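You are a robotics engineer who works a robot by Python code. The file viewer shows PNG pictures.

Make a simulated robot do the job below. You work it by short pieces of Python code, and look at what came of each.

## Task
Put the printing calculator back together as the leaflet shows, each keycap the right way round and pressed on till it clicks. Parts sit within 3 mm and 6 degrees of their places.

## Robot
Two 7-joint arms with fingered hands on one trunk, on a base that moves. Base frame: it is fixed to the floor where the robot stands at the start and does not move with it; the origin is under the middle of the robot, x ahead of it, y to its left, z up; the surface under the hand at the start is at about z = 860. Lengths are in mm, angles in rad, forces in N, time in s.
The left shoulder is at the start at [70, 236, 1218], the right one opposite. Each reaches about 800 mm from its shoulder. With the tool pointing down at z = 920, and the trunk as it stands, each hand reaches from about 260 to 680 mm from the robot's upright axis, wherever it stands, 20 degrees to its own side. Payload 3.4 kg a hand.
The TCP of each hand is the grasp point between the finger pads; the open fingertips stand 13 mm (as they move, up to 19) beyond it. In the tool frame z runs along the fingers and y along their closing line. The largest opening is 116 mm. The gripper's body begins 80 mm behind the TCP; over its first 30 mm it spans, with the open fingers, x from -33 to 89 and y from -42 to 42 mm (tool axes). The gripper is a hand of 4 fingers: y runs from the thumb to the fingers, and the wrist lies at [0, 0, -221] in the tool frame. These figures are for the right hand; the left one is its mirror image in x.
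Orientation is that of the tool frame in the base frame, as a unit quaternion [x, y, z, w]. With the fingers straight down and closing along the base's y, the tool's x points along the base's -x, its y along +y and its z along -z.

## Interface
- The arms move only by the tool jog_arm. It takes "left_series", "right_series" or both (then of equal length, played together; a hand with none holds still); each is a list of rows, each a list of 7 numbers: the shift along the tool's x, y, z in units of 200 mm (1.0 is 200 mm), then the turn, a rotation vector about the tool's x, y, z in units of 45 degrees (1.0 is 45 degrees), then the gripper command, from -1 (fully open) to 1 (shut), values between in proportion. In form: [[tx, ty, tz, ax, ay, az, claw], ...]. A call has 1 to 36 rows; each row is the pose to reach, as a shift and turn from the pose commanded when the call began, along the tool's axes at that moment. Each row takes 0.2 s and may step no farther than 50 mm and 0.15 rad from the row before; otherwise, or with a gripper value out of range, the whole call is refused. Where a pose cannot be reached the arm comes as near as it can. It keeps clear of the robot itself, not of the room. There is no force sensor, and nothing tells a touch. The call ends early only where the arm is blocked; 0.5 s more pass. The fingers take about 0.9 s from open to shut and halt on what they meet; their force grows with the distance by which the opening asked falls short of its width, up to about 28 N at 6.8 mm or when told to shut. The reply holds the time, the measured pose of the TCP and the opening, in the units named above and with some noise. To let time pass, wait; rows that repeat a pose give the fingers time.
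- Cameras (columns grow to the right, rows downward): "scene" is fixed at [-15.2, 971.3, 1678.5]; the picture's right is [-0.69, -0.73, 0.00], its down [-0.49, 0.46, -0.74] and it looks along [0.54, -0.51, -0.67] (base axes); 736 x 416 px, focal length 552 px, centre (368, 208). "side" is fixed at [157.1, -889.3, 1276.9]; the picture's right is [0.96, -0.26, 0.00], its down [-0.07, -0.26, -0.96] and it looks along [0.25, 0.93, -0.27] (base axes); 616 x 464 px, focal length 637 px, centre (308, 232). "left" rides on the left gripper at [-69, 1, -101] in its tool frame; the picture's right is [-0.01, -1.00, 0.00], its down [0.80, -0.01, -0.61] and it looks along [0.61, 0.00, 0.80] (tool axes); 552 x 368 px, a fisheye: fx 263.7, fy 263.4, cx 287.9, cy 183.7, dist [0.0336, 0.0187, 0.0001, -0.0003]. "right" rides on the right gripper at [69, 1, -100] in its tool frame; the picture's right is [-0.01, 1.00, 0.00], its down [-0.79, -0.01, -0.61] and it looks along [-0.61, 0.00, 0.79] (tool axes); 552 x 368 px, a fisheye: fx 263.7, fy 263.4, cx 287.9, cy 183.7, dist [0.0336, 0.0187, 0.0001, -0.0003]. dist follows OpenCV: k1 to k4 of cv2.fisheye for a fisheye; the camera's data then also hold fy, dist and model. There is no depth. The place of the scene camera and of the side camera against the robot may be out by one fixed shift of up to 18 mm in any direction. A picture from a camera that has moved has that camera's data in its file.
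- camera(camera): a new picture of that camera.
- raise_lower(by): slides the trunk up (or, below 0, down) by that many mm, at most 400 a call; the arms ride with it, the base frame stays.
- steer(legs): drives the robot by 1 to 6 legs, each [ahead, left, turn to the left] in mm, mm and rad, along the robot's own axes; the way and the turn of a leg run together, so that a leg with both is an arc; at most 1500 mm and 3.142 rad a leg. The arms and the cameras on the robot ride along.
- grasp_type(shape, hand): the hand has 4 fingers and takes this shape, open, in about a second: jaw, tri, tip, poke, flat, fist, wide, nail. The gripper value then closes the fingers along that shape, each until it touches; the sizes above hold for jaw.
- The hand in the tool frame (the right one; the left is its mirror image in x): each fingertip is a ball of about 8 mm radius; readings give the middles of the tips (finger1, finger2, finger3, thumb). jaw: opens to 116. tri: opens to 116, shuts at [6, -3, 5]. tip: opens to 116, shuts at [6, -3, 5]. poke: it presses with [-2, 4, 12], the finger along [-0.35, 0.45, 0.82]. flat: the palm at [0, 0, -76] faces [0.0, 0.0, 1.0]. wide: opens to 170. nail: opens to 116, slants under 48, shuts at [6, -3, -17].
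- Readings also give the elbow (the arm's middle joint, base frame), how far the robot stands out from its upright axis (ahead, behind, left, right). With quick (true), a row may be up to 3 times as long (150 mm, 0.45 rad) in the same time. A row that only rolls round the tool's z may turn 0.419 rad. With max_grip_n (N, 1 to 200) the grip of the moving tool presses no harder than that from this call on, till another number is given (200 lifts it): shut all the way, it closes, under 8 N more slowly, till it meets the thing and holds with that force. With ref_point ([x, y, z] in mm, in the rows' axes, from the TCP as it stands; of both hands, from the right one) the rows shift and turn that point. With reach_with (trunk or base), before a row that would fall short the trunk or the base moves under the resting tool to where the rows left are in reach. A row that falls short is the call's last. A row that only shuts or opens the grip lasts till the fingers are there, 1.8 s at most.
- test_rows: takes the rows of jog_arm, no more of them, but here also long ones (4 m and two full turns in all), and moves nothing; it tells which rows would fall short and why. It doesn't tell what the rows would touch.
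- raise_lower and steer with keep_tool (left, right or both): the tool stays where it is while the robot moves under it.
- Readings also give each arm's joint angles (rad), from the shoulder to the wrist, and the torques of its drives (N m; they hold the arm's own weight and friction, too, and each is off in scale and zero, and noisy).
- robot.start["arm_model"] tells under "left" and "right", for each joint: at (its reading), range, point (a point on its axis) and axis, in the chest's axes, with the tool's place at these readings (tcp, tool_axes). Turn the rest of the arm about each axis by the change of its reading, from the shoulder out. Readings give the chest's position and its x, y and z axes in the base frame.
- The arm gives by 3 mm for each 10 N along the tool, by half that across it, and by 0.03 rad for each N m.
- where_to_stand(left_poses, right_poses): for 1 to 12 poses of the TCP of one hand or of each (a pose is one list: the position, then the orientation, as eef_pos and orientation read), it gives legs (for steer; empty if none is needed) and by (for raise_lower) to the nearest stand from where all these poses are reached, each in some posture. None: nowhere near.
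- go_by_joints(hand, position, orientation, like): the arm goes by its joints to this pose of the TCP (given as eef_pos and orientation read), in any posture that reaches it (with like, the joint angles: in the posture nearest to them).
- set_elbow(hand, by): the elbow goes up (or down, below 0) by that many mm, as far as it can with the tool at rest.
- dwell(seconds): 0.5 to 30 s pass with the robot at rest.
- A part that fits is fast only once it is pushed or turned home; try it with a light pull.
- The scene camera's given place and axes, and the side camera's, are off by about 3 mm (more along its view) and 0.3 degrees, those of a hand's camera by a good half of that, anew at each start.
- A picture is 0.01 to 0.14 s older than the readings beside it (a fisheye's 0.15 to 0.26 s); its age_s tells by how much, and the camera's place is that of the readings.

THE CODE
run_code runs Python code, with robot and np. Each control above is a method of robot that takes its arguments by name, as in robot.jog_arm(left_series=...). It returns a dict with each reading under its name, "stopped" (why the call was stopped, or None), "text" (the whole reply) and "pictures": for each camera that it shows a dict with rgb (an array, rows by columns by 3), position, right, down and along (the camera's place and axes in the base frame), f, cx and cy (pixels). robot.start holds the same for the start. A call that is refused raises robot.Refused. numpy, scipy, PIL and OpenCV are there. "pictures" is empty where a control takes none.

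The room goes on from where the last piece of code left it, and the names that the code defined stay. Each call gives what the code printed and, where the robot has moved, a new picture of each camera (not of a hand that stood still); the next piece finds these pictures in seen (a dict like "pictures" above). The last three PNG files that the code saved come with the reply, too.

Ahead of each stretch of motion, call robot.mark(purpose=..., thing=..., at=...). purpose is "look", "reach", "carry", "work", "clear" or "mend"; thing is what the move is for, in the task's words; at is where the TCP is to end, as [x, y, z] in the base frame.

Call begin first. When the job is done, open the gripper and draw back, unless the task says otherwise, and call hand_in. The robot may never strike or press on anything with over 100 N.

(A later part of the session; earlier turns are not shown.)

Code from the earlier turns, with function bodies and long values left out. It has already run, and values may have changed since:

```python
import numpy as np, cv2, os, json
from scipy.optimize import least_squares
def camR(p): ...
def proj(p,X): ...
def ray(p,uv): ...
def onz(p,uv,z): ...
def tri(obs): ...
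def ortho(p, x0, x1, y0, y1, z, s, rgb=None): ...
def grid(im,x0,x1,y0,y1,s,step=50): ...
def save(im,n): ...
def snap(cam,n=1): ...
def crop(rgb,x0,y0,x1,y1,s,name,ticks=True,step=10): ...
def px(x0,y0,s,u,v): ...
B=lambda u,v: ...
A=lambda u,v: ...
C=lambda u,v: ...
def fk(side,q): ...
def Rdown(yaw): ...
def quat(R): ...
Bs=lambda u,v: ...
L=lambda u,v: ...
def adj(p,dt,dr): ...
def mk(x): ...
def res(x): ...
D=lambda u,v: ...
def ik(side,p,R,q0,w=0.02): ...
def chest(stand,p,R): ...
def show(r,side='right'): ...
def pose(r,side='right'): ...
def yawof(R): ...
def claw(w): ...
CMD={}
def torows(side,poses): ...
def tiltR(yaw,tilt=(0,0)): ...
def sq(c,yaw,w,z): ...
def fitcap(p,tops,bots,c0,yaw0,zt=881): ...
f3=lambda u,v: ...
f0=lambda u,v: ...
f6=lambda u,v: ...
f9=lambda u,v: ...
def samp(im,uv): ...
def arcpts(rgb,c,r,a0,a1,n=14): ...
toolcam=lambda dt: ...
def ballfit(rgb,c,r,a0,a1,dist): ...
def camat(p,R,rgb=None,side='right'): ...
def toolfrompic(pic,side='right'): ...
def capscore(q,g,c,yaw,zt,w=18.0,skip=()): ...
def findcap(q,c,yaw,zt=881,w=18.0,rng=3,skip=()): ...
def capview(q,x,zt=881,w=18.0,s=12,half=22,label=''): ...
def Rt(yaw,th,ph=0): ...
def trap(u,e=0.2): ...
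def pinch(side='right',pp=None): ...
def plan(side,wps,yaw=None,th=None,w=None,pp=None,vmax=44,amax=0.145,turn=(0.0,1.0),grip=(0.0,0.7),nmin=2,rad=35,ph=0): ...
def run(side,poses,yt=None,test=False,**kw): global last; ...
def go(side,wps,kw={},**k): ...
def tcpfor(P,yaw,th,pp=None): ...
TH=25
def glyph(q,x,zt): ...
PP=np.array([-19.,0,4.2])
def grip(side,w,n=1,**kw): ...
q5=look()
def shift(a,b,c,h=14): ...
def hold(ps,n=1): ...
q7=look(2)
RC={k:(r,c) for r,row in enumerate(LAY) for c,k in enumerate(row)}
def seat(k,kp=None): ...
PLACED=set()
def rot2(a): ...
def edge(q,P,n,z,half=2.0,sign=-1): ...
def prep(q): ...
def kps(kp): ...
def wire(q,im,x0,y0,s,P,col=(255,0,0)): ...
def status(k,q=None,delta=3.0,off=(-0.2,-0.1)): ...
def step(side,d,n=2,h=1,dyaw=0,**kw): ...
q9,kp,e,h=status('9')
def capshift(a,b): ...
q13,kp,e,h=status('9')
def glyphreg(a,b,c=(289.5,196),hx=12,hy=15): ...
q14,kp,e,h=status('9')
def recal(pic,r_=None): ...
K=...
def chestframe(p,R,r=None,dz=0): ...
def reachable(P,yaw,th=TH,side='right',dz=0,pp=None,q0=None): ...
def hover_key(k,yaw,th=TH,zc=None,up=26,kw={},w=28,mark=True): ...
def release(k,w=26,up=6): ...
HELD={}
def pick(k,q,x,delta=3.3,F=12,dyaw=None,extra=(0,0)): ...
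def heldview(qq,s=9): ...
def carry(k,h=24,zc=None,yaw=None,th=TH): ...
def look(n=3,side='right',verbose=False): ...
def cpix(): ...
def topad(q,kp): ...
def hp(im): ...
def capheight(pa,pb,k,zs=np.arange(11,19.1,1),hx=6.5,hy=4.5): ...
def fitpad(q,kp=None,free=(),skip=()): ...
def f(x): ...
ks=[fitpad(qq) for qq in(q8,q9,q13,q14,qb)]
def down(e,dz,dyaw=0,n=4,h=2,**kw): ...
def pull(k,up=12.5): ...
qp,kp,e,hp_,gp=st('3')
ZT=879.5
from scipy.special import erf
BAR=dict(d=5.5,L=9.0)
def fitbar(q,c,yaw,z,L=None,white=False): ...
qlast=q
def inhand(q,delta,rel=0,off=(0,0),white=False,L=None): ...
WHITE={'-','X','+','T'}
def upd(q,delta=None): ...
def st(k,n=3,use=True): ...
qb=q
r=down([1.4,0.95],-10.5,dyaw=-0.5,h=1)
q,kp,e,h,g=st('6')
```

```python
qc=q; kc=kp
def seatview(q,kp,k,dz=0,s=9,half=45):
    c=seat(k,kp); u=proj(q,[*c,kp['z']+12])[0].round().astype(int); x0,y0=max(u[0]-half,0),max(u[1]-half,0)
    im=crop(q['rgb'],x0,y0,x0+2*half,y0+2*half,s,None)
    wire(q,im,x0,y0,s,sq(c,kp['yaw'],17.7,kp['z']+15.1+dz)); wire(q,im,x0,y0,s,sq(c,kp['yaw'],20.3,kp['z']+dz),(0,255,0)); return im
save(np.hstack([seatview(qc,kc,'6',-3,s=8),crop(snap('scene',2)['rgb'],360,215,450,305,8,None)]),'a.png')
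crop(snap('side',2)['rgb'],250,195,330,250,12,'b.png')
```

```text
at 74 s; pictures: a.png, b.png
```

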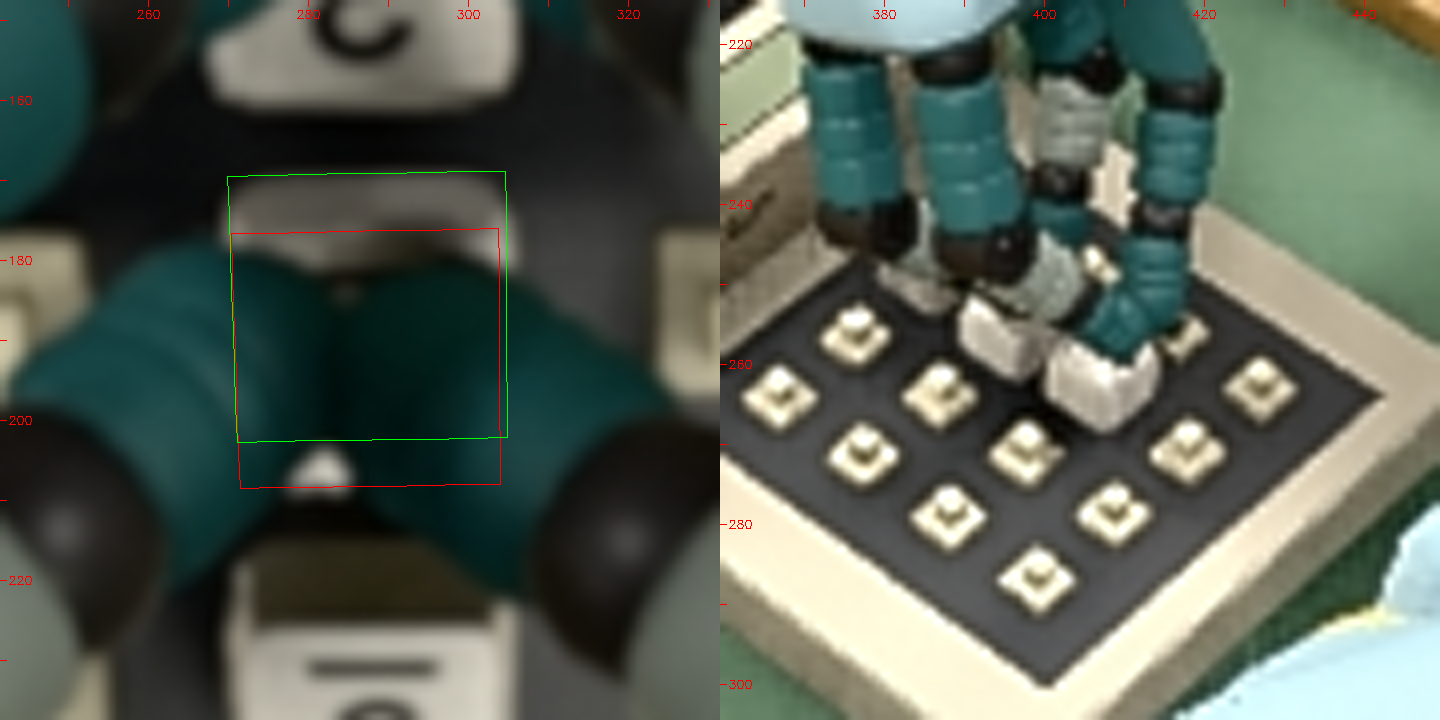

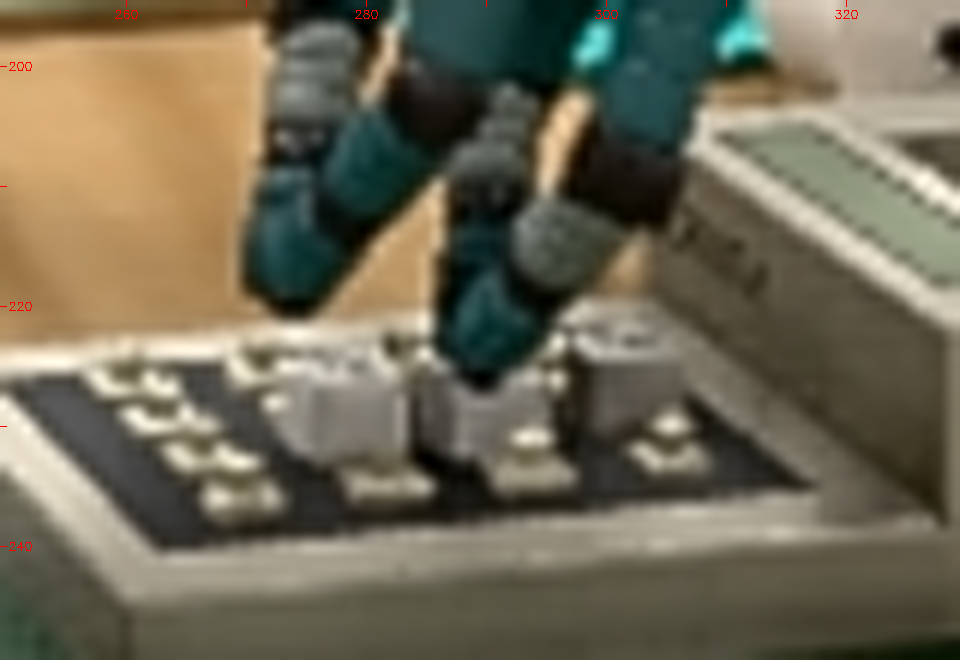

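```python
pm=qc['tcp']+qc['R']@PP; e=seat('6',kc)-pm[:2]; print(e)
c=CMD['right']; p0=c['p'].copy(); R=c['R']; E=np.r_[e,0]
z=lambda zz:p0+E+[0,0,zz-pinch()[2]]
ps=[(z(913),R,1.0),(z(914.5),R,claw(24)),(z(914.5),R,claw(24)),(z(909),R,claw(24)),(z(903),R,claw(24)),(z(903),R,claw(24)),(z(903),R,1.0)]
r=run('right',ps,max_grip_n=2); print(r['right_fingertips'],r['right_joint torques'])
q=look(3); kp=fitpad(q); HELD.update(off=np.zeros(2),rel=0.5,delta=1.5); print(kps(kp),(q['tcp']+q['R']@PP)[2]-kp['z'],upd(q).round(2)); qd=q
r=step('right',[0,0,7],n=3,h=1); print(r['right_fingertips'],r['right_joint torques'])
q=look(3); kp=fitpad(q); print(kps(kp),(q['tcp']+q['R']@PP)[2]-kp['z'],glyphreg(qd,q,hx=9,hy=13))
save(np.hstack([heldview(qd),seatview(q,kp,'6',s=9,half=33)]),'a.png')
```

```text
[ 0.77869708 -1.04135138]
t 81.0 rows 7 tcp [457.7 422.8 916.6] err [-0.9 -1.4  1.8] rot err [-0.27 -0.16  0.03] w 4.3 chest z 1219.2
[[18.9, 6.5, 5.4], [-18.5, 17.4, 4.9], [-19.0, -14.9, 5.4], [19.0, -6.5, 4.7]] [14.74, -0.1, 5.07, 2.52, 0.45, 0.27, 0.19]
c [458.26 437.64] yaw 3.67 z 891.05 n (122, 141, 269) rms 0.11 13.047595020490121 [-1.28  0.65  0.68  8.91  0.5   0.02]
t 82.1 rows 4 tcp [457.9 422.3 921.7] err [-0.7 -1.9 -0.1] rot err [-0.27 -0.16  0.03] w 3.7 chest z 1219.2
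[[18.9, 6.5, 5.4], [-18.7, 14.8, 3.6], [-19.0, -13.1, 3.1], [19.0, -6.5, 4.7]] [15.94, -0.63, 5.47, 1.77, 0.51, 0.04, 0.14]
c [458.43 436.92] yaw 3.67 z 890.67 n (118, 138, 262) rms 0.11 19.119113193106614 (array([ 0.58 , -0.695,  0.964,  0.303]), np.float64(0.976))
at 82 s; pictures: scene, right, side, a.png
```

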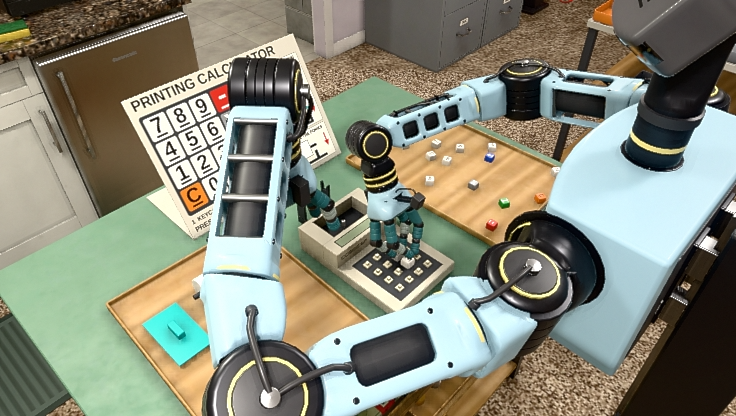

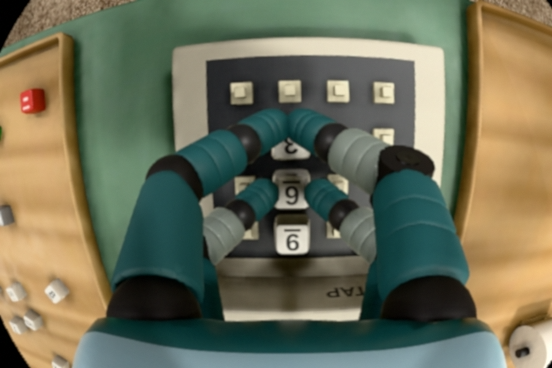

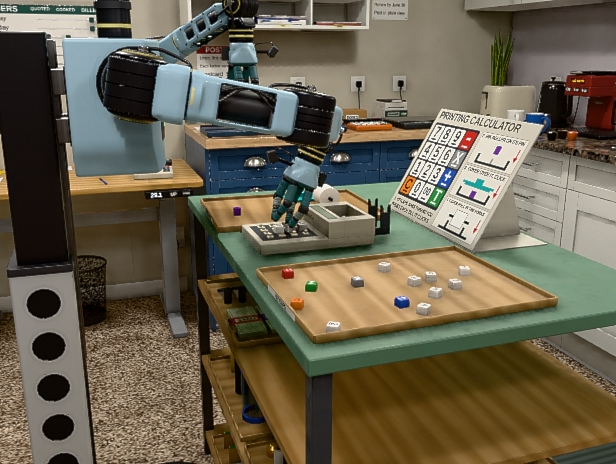

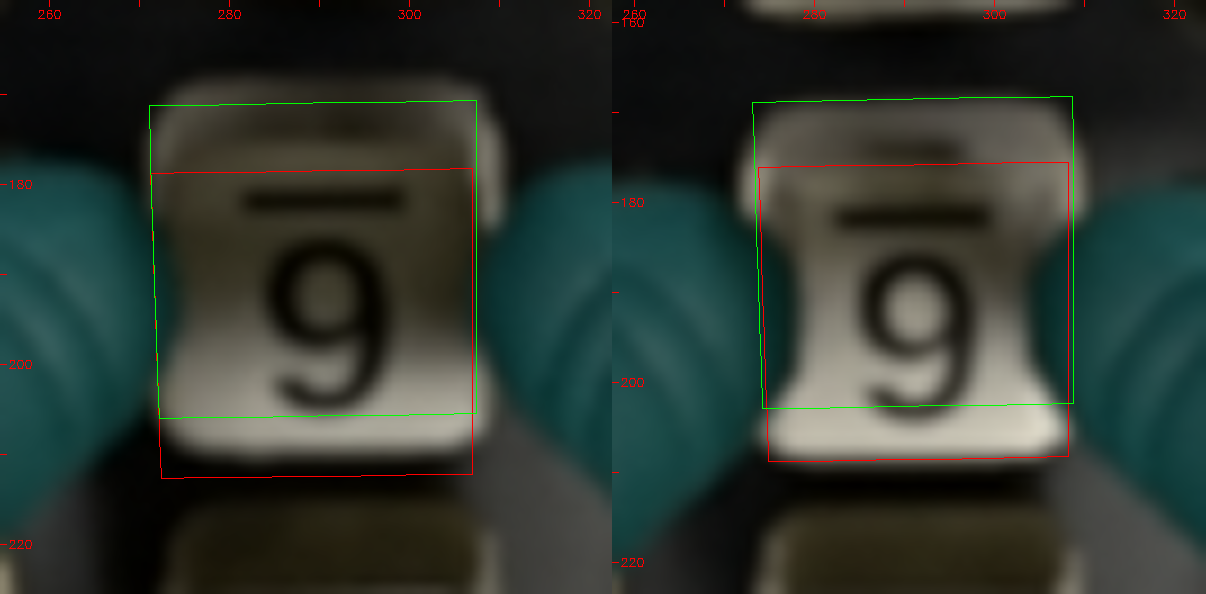

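```python
PLACED.add('6')
def canreach(P,yaw,th,via=None):
    c=CMD['right']; ps,yt=plan('right',(via or [])+[P],yaw=yaw,th=th,vmax=140,amax=.4)
    return run('right',ps,yt,test=True)
for th in(15,12,10): print(th,reachable([689,68,876],0,th),canreach([689,68,876],0,th,[[500,400,960],[689,68,920]]))
```

```text
15 (array([ 1.38,  0.26, -1.72,  0.2 ,  1.73, -1.6 , -1.59]), np.float64(2.5), 580) every row is in reach
12 (array([ 1.39,  0.44, -1.69,  0.53,  1.69, -1.54, -1.43]), np.float64(0.0), 572) every row is in reach
10 (array([ 1.4 ,  0.51, -1.68,  0.67,  1.67, -1.5 , -1.37]), np.float64(0.0), 564) every row is in reach
at 82 s; pictures: scene, side
```

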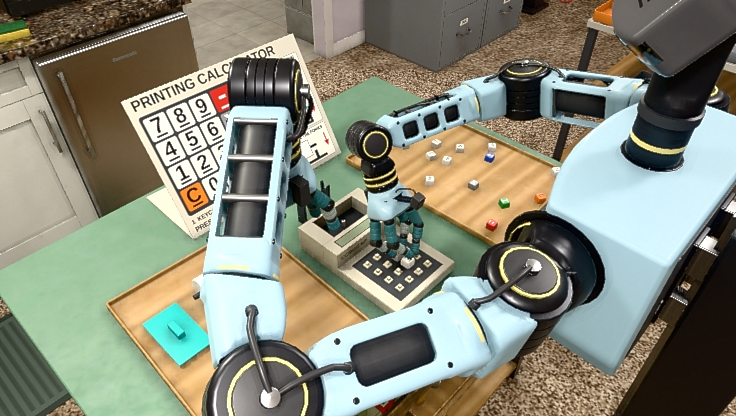

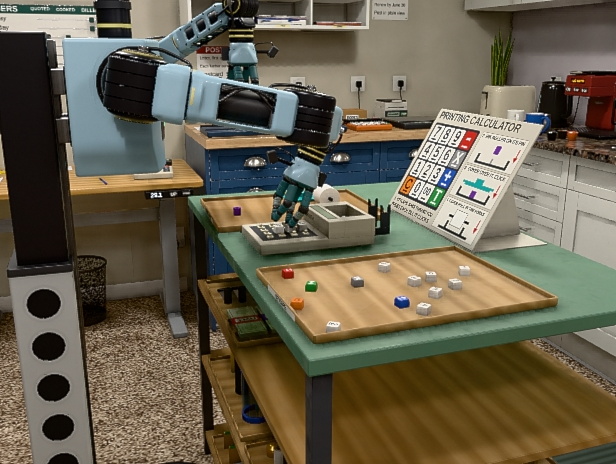

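```python
def aim(k,q,zt=None):
    zt=zt or ZT; v=K[k]; x=findcap(q,v[:2],v[2],zt=zt,w=17.7); b=fitbar(q,x[:2],x[2],zt,white=k in WHITE); pm=q['tcp']+q['R']@PP
    print(k,'edges',x.round(2),'bar',b.round(2),'pinch',pm.round(2),'tool yaw %.2f'%yawof(q['R']))
    if b[5]<0.1 and np.linalg.norm(b[:2]-x[:2])<1.5: x=np.r_[b[:2],(b[2]+x[2])/2]
    K[k]=tuple(x); return x
r=hover_key('7',0,th=12,kw=dict(max_grip_n=12),w=27,up=20)
q=look(3); qa=q; x=aim('7',q); print(r['right_joint angles'])
save(capview(q,x,zt=ZT,s=6,half=70,w=17.7),'a.png')
```

```text
t 86.1 rows 16 tcp [670.7  67.2 909.4] err [-0.6 -0.8  1.8] rot err [-0.08  0.05  0.35] w 26.9 chest z 1215.0
7 edges [687.18  67.88   7.18] bar [6.8748e+02 6.7700e+01 3.8400e+00 9.0900e+00 5.9000e-01 2.0000e-02] pinch [688.18  67.31 900.48] tool yaw 0.31
[1.428, 0.536, -1.618, 0.705, 1.623, -1.602, -1.356]
at 86 s; pictures: scene, right, side, a.png
```

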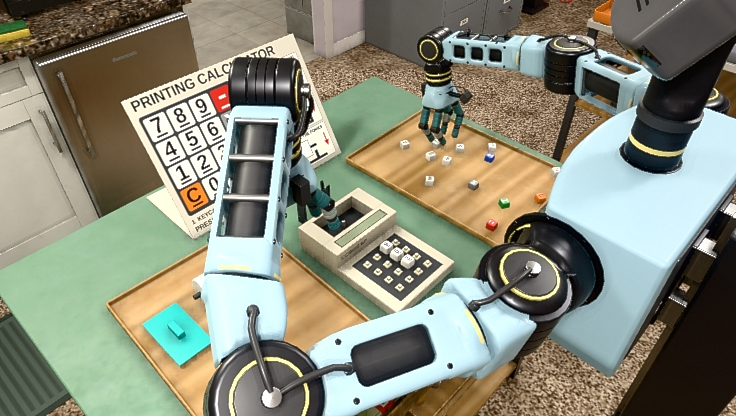

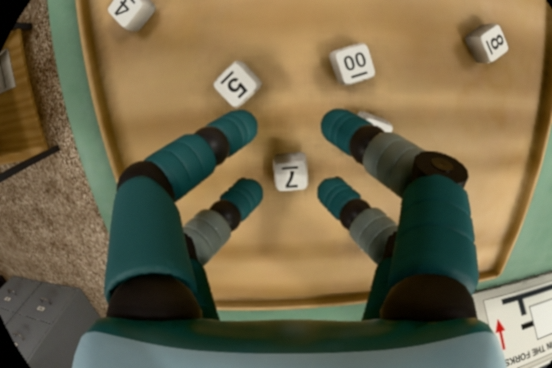

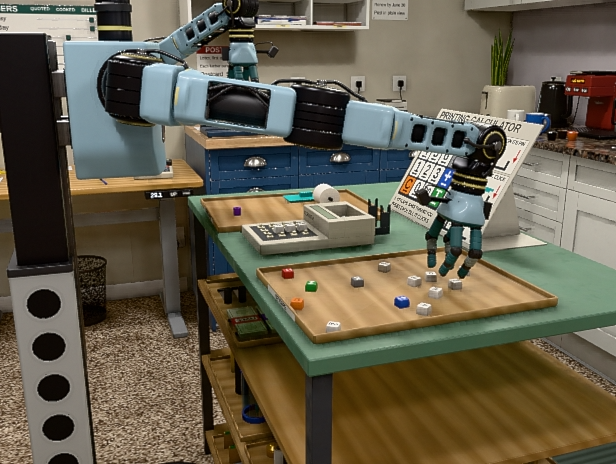

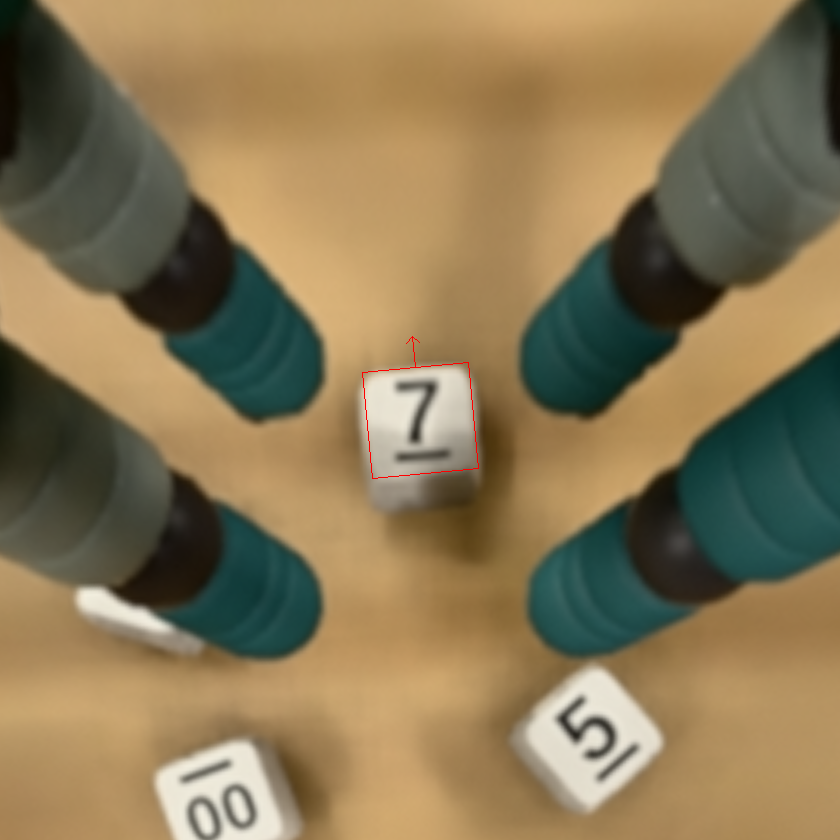

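```python
def pick(k,q,x,delta=3.8,F=10,dyaw=None,extra=(0,0),th=None):
    c=CMD['right']; pm=q['tcp']+q['R']@PP; off=pinch()-pm
    T=np.array([x[0]+extra[0],x[1]+extra[1],ZT-delta])+off
    if dyaw is None: dyaw=(x[2]-yawof(q['R'])+45)%90-45
    ps,yt=plan('right',[T+[0,0,13],T],nmin=4,rad=10,yaw=c['yaw']+dyaw,th=th,turn=(0,.6))
    ps=hold(ps,1); ps.append((ps[-1][0],ps[-1][1],1.0))
    t=run('right',ps,yt,test=True); assert 'every row is in reach' in t,t
    r=run('right',ps,yt,max_grip_n=F); print(r['right_fingertips'])
    qq=look(3); pm=qq['tcp']+qq['R']@PP; ty=yawof(qq['R']); de=ZT-pm[2]
    x2=findcap(qq,x[:2],x[2],zt=ZT,w=17.7,rng=2); b=fitbar(qq,x2[:2],x[2],ZT,white=k in WHITE)
    HELD.clear(); HELD.update(k=k,q=qq,off=(b[:2]-pm[:2])@rot2(ty),rel=(b[2]-ty+180)%360-180,delta=de,x=b[:3],zt=ZT,th=CMD['right']['th'])
    print('held',k,'pinch',pm.round(2),'delta %.1f'%de,'off',HELD['off'].round(2),'rel yaw',round(HELD['rel'],2),'bar',b[3:].round(2),'edges-bar',(x2-b[:3]).round(2))
    HELD['ok']=b[5]<0.1 and abs(r['right_fingertips'][1][1]-r['right_fingertips'][2][1]-30.5)<3.5 and np.abs(HELD['off']+np.array(extra)@rot2(ty)).max()<4.5
    return qq
qq=pick('7',qa,x,dyaw=1.3,th=13.5); v0=heldview(qq)
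if HELD['ok']:
    HELD['delta']=min(HELD['delta'],3.0)
    r=carry('7',h=24,th=13.5); print(r['right_fingertips'])
    q,kp,e,h,g=st('7'); qb=q
    save(np.hstack([v0,heldview(q)]),'a.png')
```

```text
t 88.7 rows 6 tcp [670.3  68.1 885.4] err [-0.5  0.1  2.2] rot err [-0.28  0.16  0.23] w 5.1 chest z 1215.0
[[18.4, 6.7, 3.7], [-18.8, 13.4, 5.8], [-18.8, -15.9, 4.2], [18.8, -5.2, 2.9]]
held 7 pinch [688.3   69.31 876.06] delta 3.4 off [-0.13 -1.14] rel yaw 0.85 bar [9.02 0.46 0.02] edges-bar [-0.34  0.41  2.16]
t 93.5 rows 19 tcp [478.3 479.7 921.9] err [-0.6 -0.9 -1. ] rot err [-0.1  -0.18  0.19] w 5.0 chest z 1218.0
[[18.4, 6.7, 3.7], [-18.8, 13.4, 5.8], [-18.8, -15.9, 4.2], [18.8, -5.2, 2.9]]
c [459.11 437.14] yaw 3.65 z 888.90 n (148, 113, 278) rms 0.10 | need xy [ 1.48 -0.38] pinch over base 23.85 tool yaw-pad -0.65 cmd z 914.40
   bar [ 0.11 -0.76  2.08  8.85  0.52  0.02] reg (array([ 0.166, -0.067,  0.984,  0.19 ]), np.float64(0.976)) need yaw -1.43
at 94 s; pictures: scene, right, side, a.png
```

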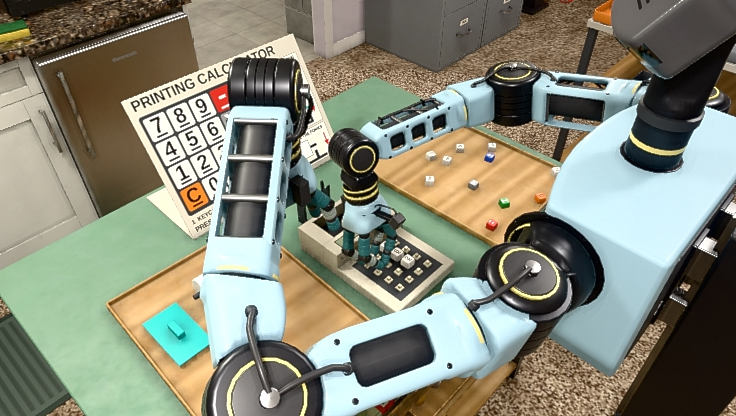

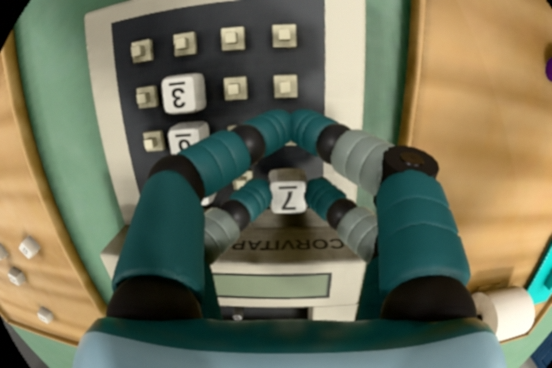

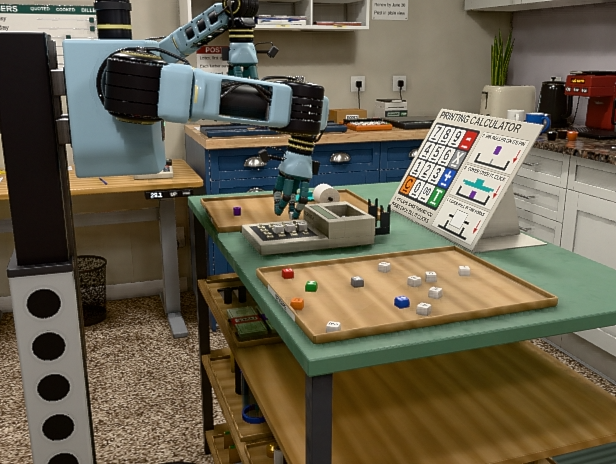

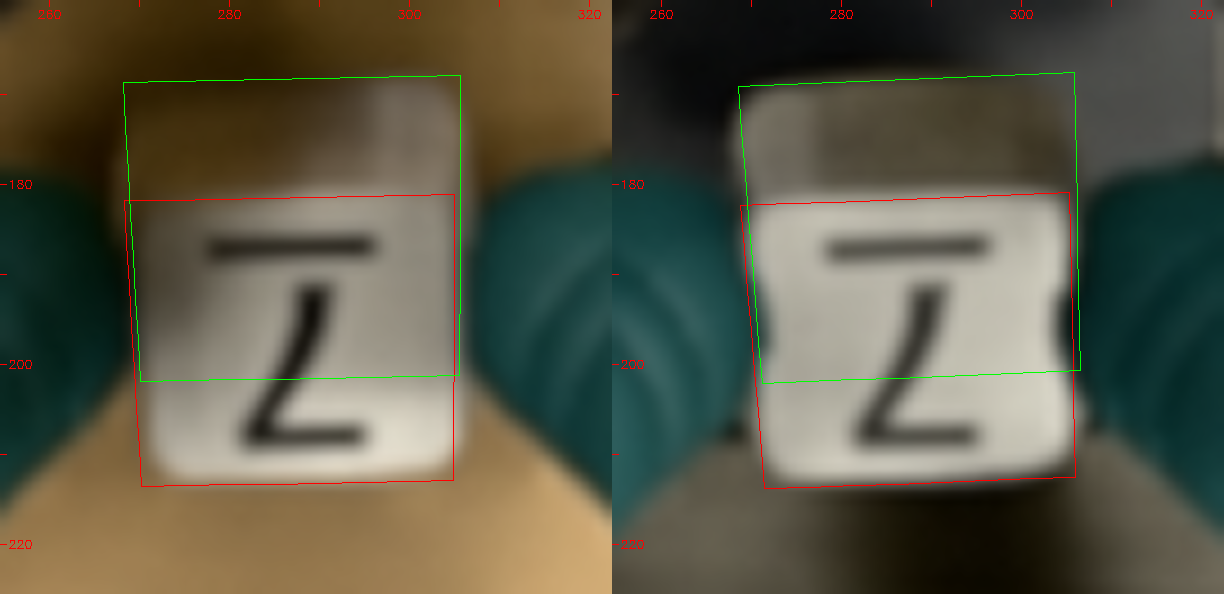

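```python
def seatpress(k,e,h,dy,hfree=7.0):
    robot.mark(purpose='work',thing='keycap '+k,at=[round(float(v),1) for v in CMD['right']['p']+[e[0],e[1],hfree-h]])
    p0=pinch(); c=CMD['right']; E=np.r_[e,0]; D=h-hfree; y1=c['yaw']+dy; R=Rt(y1,c['th'])
    zs=[1.0,4.0,D-9,D-5,D-2,D,D]
    ps=[(p0+E-[0,0,z]-R@PP,R,c['c']) for z in zs]
    r=run('right',ps,(y1,c['th'])); print('   torques',r['right_joint torques'])
    qp,kp,e2,hp_,gp=st(k,use=False); print('   pressed: top at %.1f'%(hp_+HELD['dpick']-131*(1/gp[2]-1)))
    return qp,kp,hp_,gp
def pullcheck(k,hp_,gp,up=12.5):
    r=step('right',[0,0,up],n=4,h=1,max_grip_n=2); print('   ',r['right_fingertips'][1:3],r['right_joint torques'][0])
    q=look(3); kp=fitpad(q); h=(q['tcp']+q['R']@PP)[2]-kp['z']; g,cc=glyphreg(HELD['q'],q,c=cpix(),hx=8,hy=13)
    b=fitbar(topad(q,kp),np.array([1.5-RC[k][0],1.5-RC[k][1]])*27,0,15.1,white=k in WHITE); b[:2]-=np.array([1.5-RC[k][0],1.5-RC[k][1]])*27
    rise=(h-131/g[2])-(hp_-131/gp[2])
    print('   pull: hand rose %.1f, cap rose %.1f (3 to 4 = key travel), fit %.2f; bar vs seat'%(h-hp_,rise,cc),b.round(2))
    return q,kp,rise
HELD['dpick']=3.4
qp,kp,hp_,gp=seatpress('7',e,h,-1.2,hfree=6.8)
v0=heldview(qp)
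if hp_<10.5:
    q,kp,rise=pullcheck('7',hp_,gp); save(np.hstack([v0,seatview(q,kp,'7',half=33)]),'a.png')
else: save(v0,'a.png')
```

```text
t 95.1 rows 7 tcp [479.5 480.1 908.4] err [-0.9 -0.5  2.5] rot err [-0.16 -0.29 -0.1 ] w 5.1 chest z 1217.7
   torques [13.69, -0.06, 4.26, 0.84, -0.31, 0.26, 0.06]
c [458.41 437.18] yaw 3.64 z 890.27 n (151, 108, 263) rms 0.12 | need xy [-0.59  0.11] pinch over base 9.15 tool yaw-pad -2.10 cmd z 897.35
   bar [ 0.12 -0.8   2.51  8.92  0.53  0.02] reg (array([ 0.096, -0.065,  0.981,  0.191]), np.float64(0.972)) need yaw 0.02
   pressed: top at 10.0
t 96.4 rows 5 tcp [479.4 480.1 920.1] err [-1.  -0.5  1.7] rot err [-0.16 -0.18 -0.1 ] w 4.4 chest z 1218.7
    [[-19.1, 11.4, 5.0], [-19.3, -14.0, 3.8]] 15.2
   pull: hand rose 10.9, cap rose 4.3 (3 to 4 = key travel), fit 0.96; bar vs seat [ 0.02  0.18 -0.61  9.4   0.59  0.05]
at 96 s; pictures: scene, right, side, a.png
```

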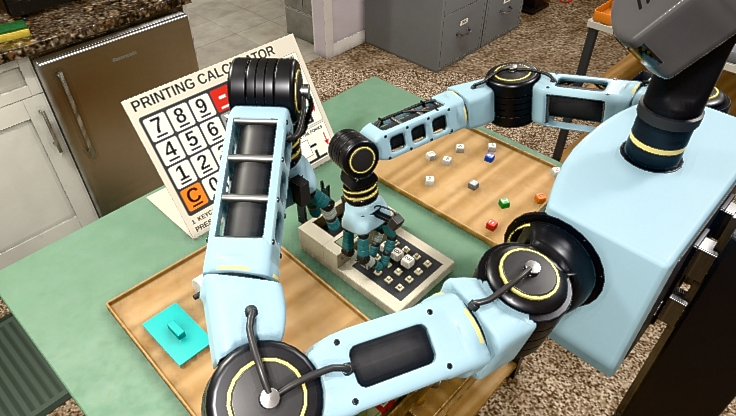

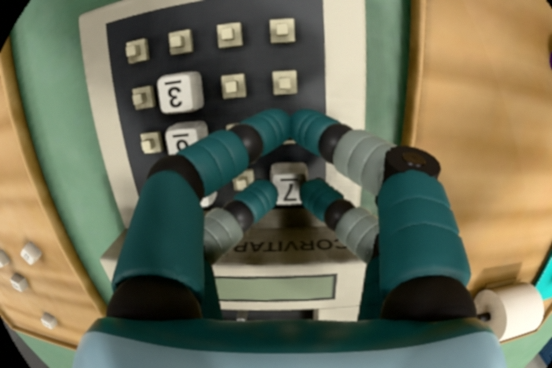

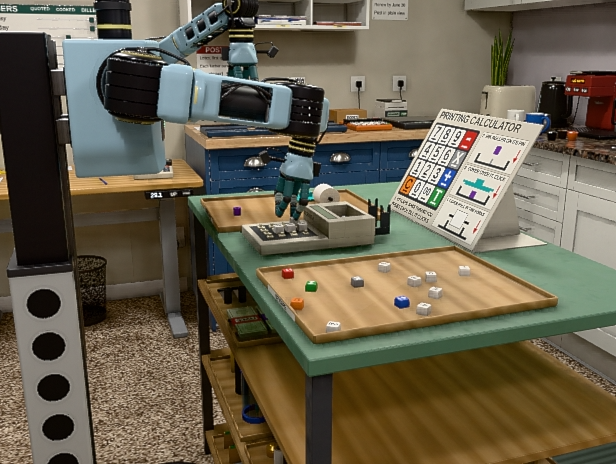

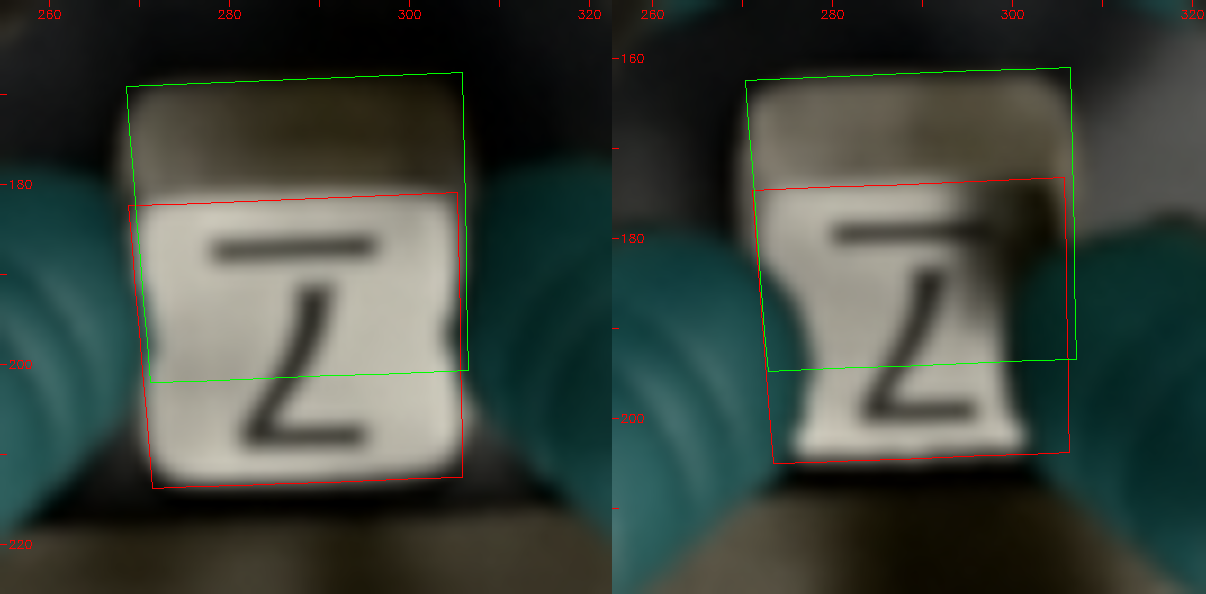

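```python
PLACED.add('7')
r=hover_key('4',-50,kw=dict(max_grip_n=10),w=28,up=20,zc=952)
q=look(3); qa=q; x=aim('4',q)
save(capview(q,x,zt=ZT,s=6,half=60,w=17.7),'a.png')
```

```text
t 101.0 rows 19 tcp [576.  -11.4 913.8] err [0.9 0.3 2.5] rot err [ 0.23 -0.01  0.15] w 28.8 chest z 1216.8
4 edges [585.27 -21.39 -50.34] bar [ 5.8505e+02 -2.1990e+01 -4.9560e+01  8.8900e+00  5.3000e-01  1.0000e-02] pinch [586.11 -23.03 901.24] tool yaw -49.81
at 101 s; pictures: scene, right, side, a.png
```

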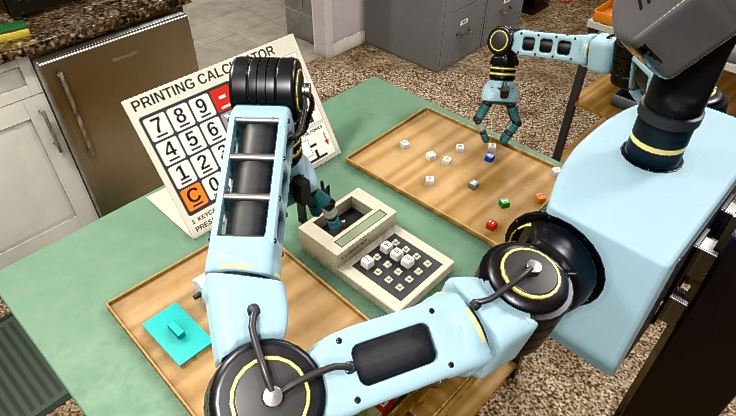

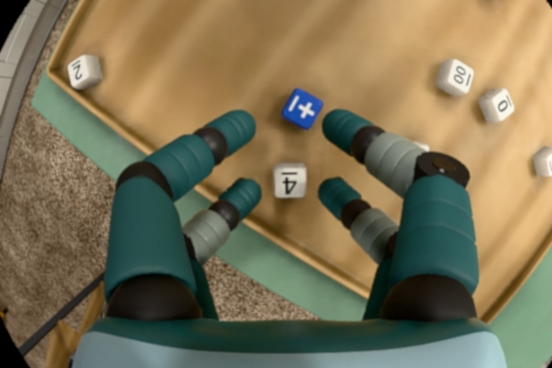

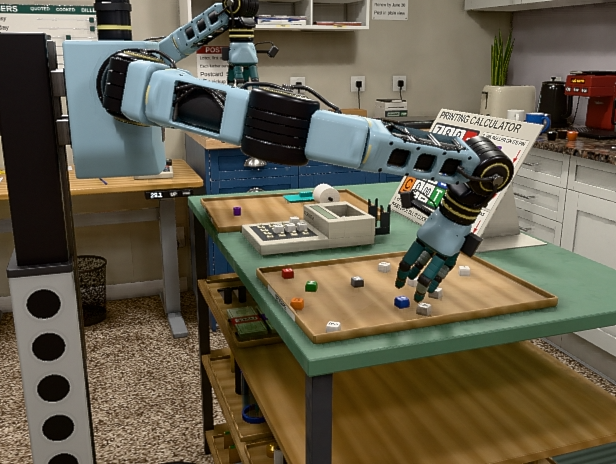

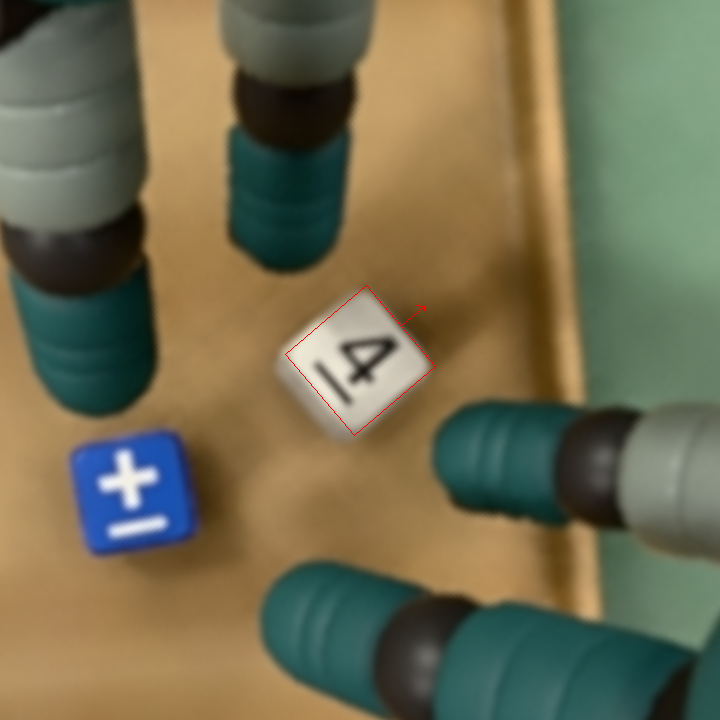

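```python
def pickcarry(k,q,x,yaw=0,th=TH,h=24,**kw):
    global qb,kp,e,hh,g
    qq=pick(k,q,x,**kw); v0=heldview(qq); HELD['dpick']=HELD['delta']
    if not HELD['ok']: print('CHECK THE GRIP'); save(v0,'a.png'); return False
    r=carry(k,h=h,th=th,yaw=yaw)
    if r is None: return False
    print(r['right_fingertips'])
    qb,kp,e,hh,g=st(k); save(np.hstack([v0,heldview(qb)]),'a.png'); return True
pickcarry('4',qa,x,delta=3.5)
```

```text
t 104.3 rows 6 tcp [572.8 -12.3 887.8] err [-1.2 -1.7  1.7] rot err [ 0.04 -0.04  0.09] w 2.9 chest z 1217.7
[[18.7, 7.2, 4.5], [-19.1, 15.0, 3.6], [-18.9, -15.1, 4.3], [18.4, -4.4, 4.0]]
held 4 pinch [583.   -23.67 875.99] delta 3.5 off [0.79 0.02] rel yaw 0.13 bar [8.94 0.47 0.03] edges-bar [-0.06  0.17 -0.92]
t 109.1 rows 20 tcp [453.6 478.3 925.9] err [ 0.4  0.7 -0.3] rot err [-0.4   0.06 -0.05] w 2.9 chest z 1218.3
[[18.7, 7.2, 4.5], [-19.1, 15.0, 3.6], [-18.9, -15.1, 4.3], [18.9, -2.7, 4.7]]
c [458.84 437.21] yaw 3.60 z 889.55 n (102, 145, 254) rms 0.12 | need xy [ 0.42 -1.04] pinch over base 23.86 tool yaw-pad -0.09 cmd z 914.40
   bar [0.84 0.19 0.2  9.16 0.66 0.04] reg (array([-0.241, -0.126,  0.989,  0.035]), np.float64(0.981)) need yaw -0.11
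at 109 s; pictures: scene, right, side, a.png
```

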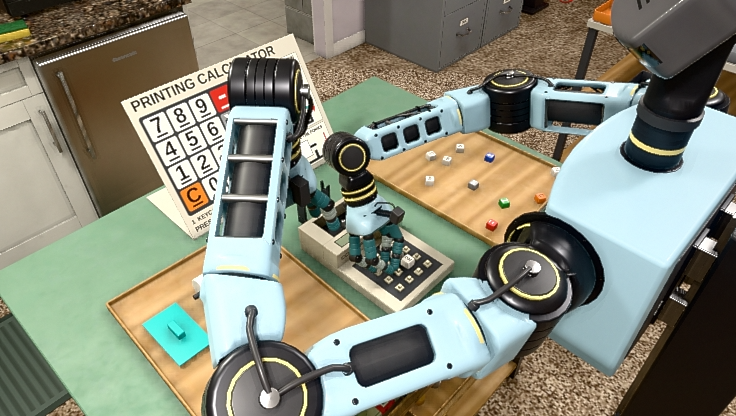

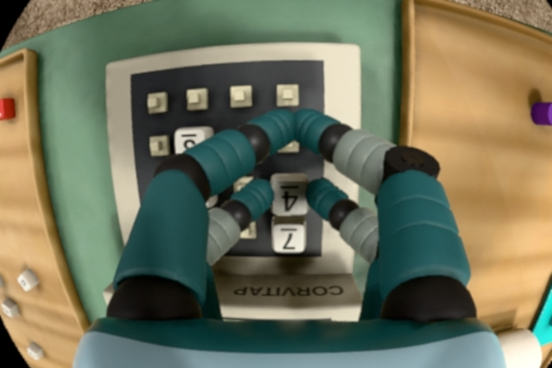

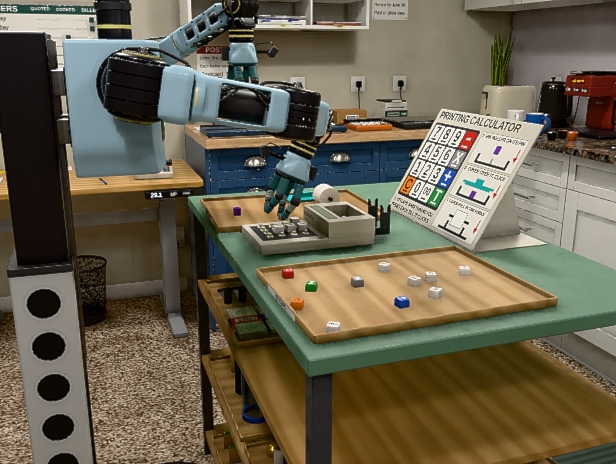

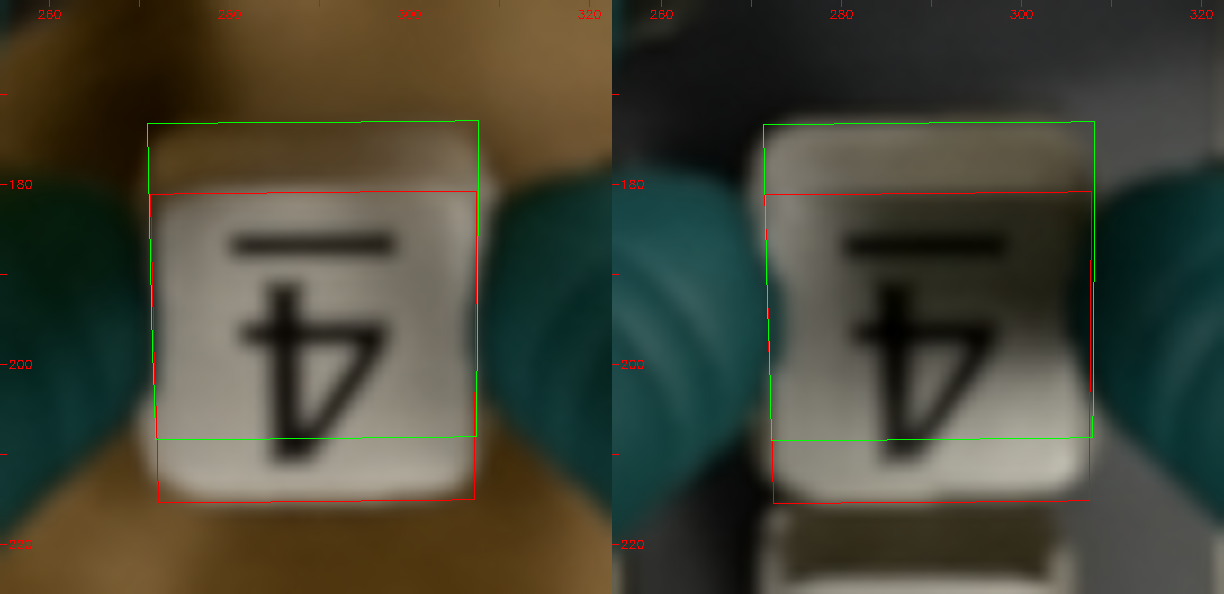

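```python
def st(k,n=3,use=True):
    q=look(n); b=upd(q); g=glyphreg(HELD['q'],q,c=cpix(),hx=9,hy=13)
    HELD.setdefault('off0',HELD['off'].copy()); HELD.setdefault('rel0',HELD['rel'])
    # the pick's measure carried over by the picture shift
    q0=HELD['q']; X=onz(q0,np.array(cpix())+g[0][:2],HELD['zt'])[0]; pm0=q0['tcp']+q0['R']@PP; oreg=(X[:2]-pm0[:2])@rot2(yawof(q0['R']))
    if use:
        HELD['off']=0.7*oreg+0.3*b[:2] if b[5]<0.08 else oreg
        HELD['rel']=0.6*(HELD['rel0']-g[0][3])+0.4*b[2] if b[5]<0.08 else HELD['rel0']-g[0][3]
    q,kp,e,h=status(k,q,off=HELD['off']); dy=(kp['yaw']-yawof(q['R'])-HELD['rel']+180)%360-180
    print('   bar',b.round(2),'reg',g,'oreg',oreg.round(2),'need yaw %.2f'%dy); HELD['dy']=dy
    return q,kp,e,h,g[0]
def finish(k,e,h,dy,hfree=7.0):
    global q,kp
    qp,kp,hp_,gp=seatpress(k,e,h,dy,hfree=hfree); v0=heldview(qp)
    if hp_<hfree+3.5:
        q,kp,rise=pullcheck(k,hp_,gp); save(np.hstack([v0,seatview(q,kp,k,half=33)]),'a.png')
    else: print('STOOD HIGH'); save(v0,'a.png')
HELD['off']=np.array([.78,-.05])
finish('4',[0.2,-0.78],hh,0)
```

```text
t 110.8 rows 7 tcp [451.9 475.6 913.7] err [-1.5 -1.2  4.3] rot err [-0.28 -0.16 -0.08] w 3.0 chest z 1218.6
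   torques [11.51, -0.64, 2.59, 1.08, -0.68, 0.88, 0.16]
c [458.01 437.03] yaw 3.69 z 890.32 n (105, 147, 260) rms 0.11 | need xy [0.53 2.2 ] pinch over base 10.81 tool yaw-pad -0.16 cmd z 897.54
   bar [ 1.33 -2.23 -1.95  8.92  0.4   0.06] reg (array([-4.325,  1.305,  1.009,  1.433]), np.float64(0.985)) oreg [ 1.45 -2.13] need yaw -0.04
   pressed: top at 15.5
STOOD HIGH
at 111 s; pictures: scene, right, side, a.png
```

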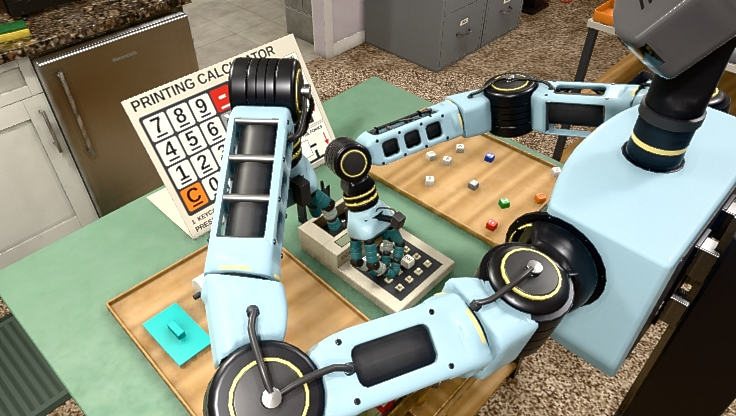

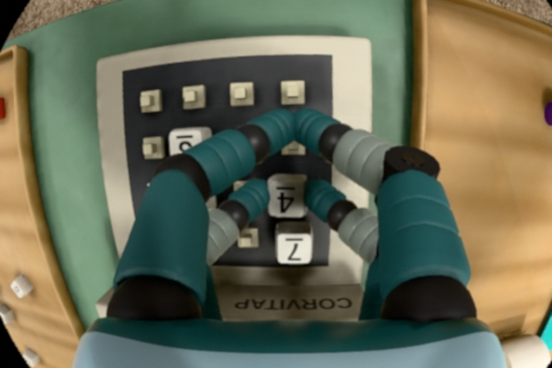

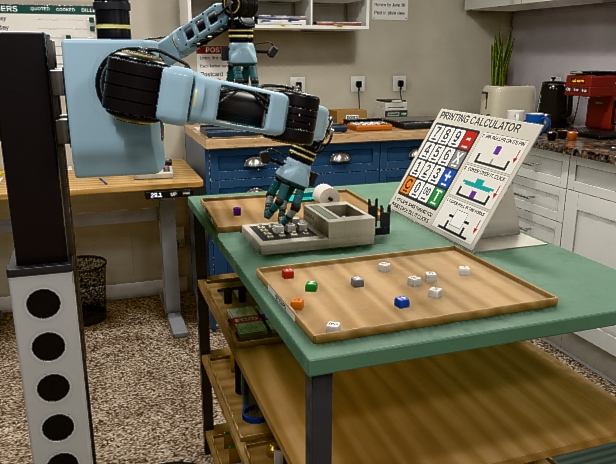

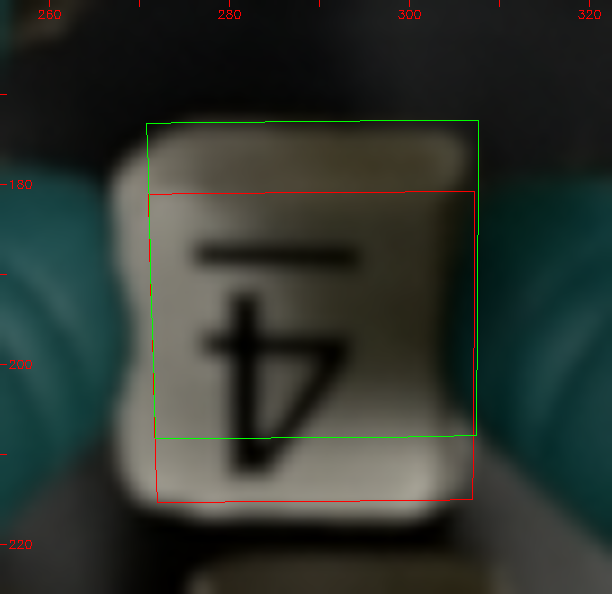

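```python
robot.mark(purpose='mend',thing='keycap 4',at=[round(float(v),1) for v in CMD['right']['p']+[0,1,14]])
r=step('right',[0.3,1.0,14.5],n=3,h=3); print(r['right_fingertips'])
qb,kp,e,hh,g=st('4')
save(np.hstack([heldview(qb,s=11),seatview(qb,kp,'4',dz=hh+3-15,s=11,half=33)]),'a.png')
```

```text
t 112.2 rows 6 tcp [452.  476.4 924.5] err [-1.7 -1.4  0.6] rot err [-0.35 -0.05  0.17] w 3.4 chest z 1218.5
[[18.7, 7.2, 4.5], [-19.2, 13.5, 4.8], [-19.3, -16.3, 3.9], [18.9, -2.7, 4.7]]
c [458.17 436.95] yaw 3.74 z 890.77 n (101, 150, 260) rms 0.11 | need xy [-0.    1.53] pinch over base 21.85 tool yaw-pad -0.11 cmd z 912.04
   bar [ 0.95 -1.47 -1.79  9.06  0.47  0.03] reg (array([-3.127,  0.358,  1.002,  1.367]), np.float64(0.988)) oreg [ 0.97 -1.53] need yaw 1.52
at 112 s; pictures: scene, right, side, a.png
```

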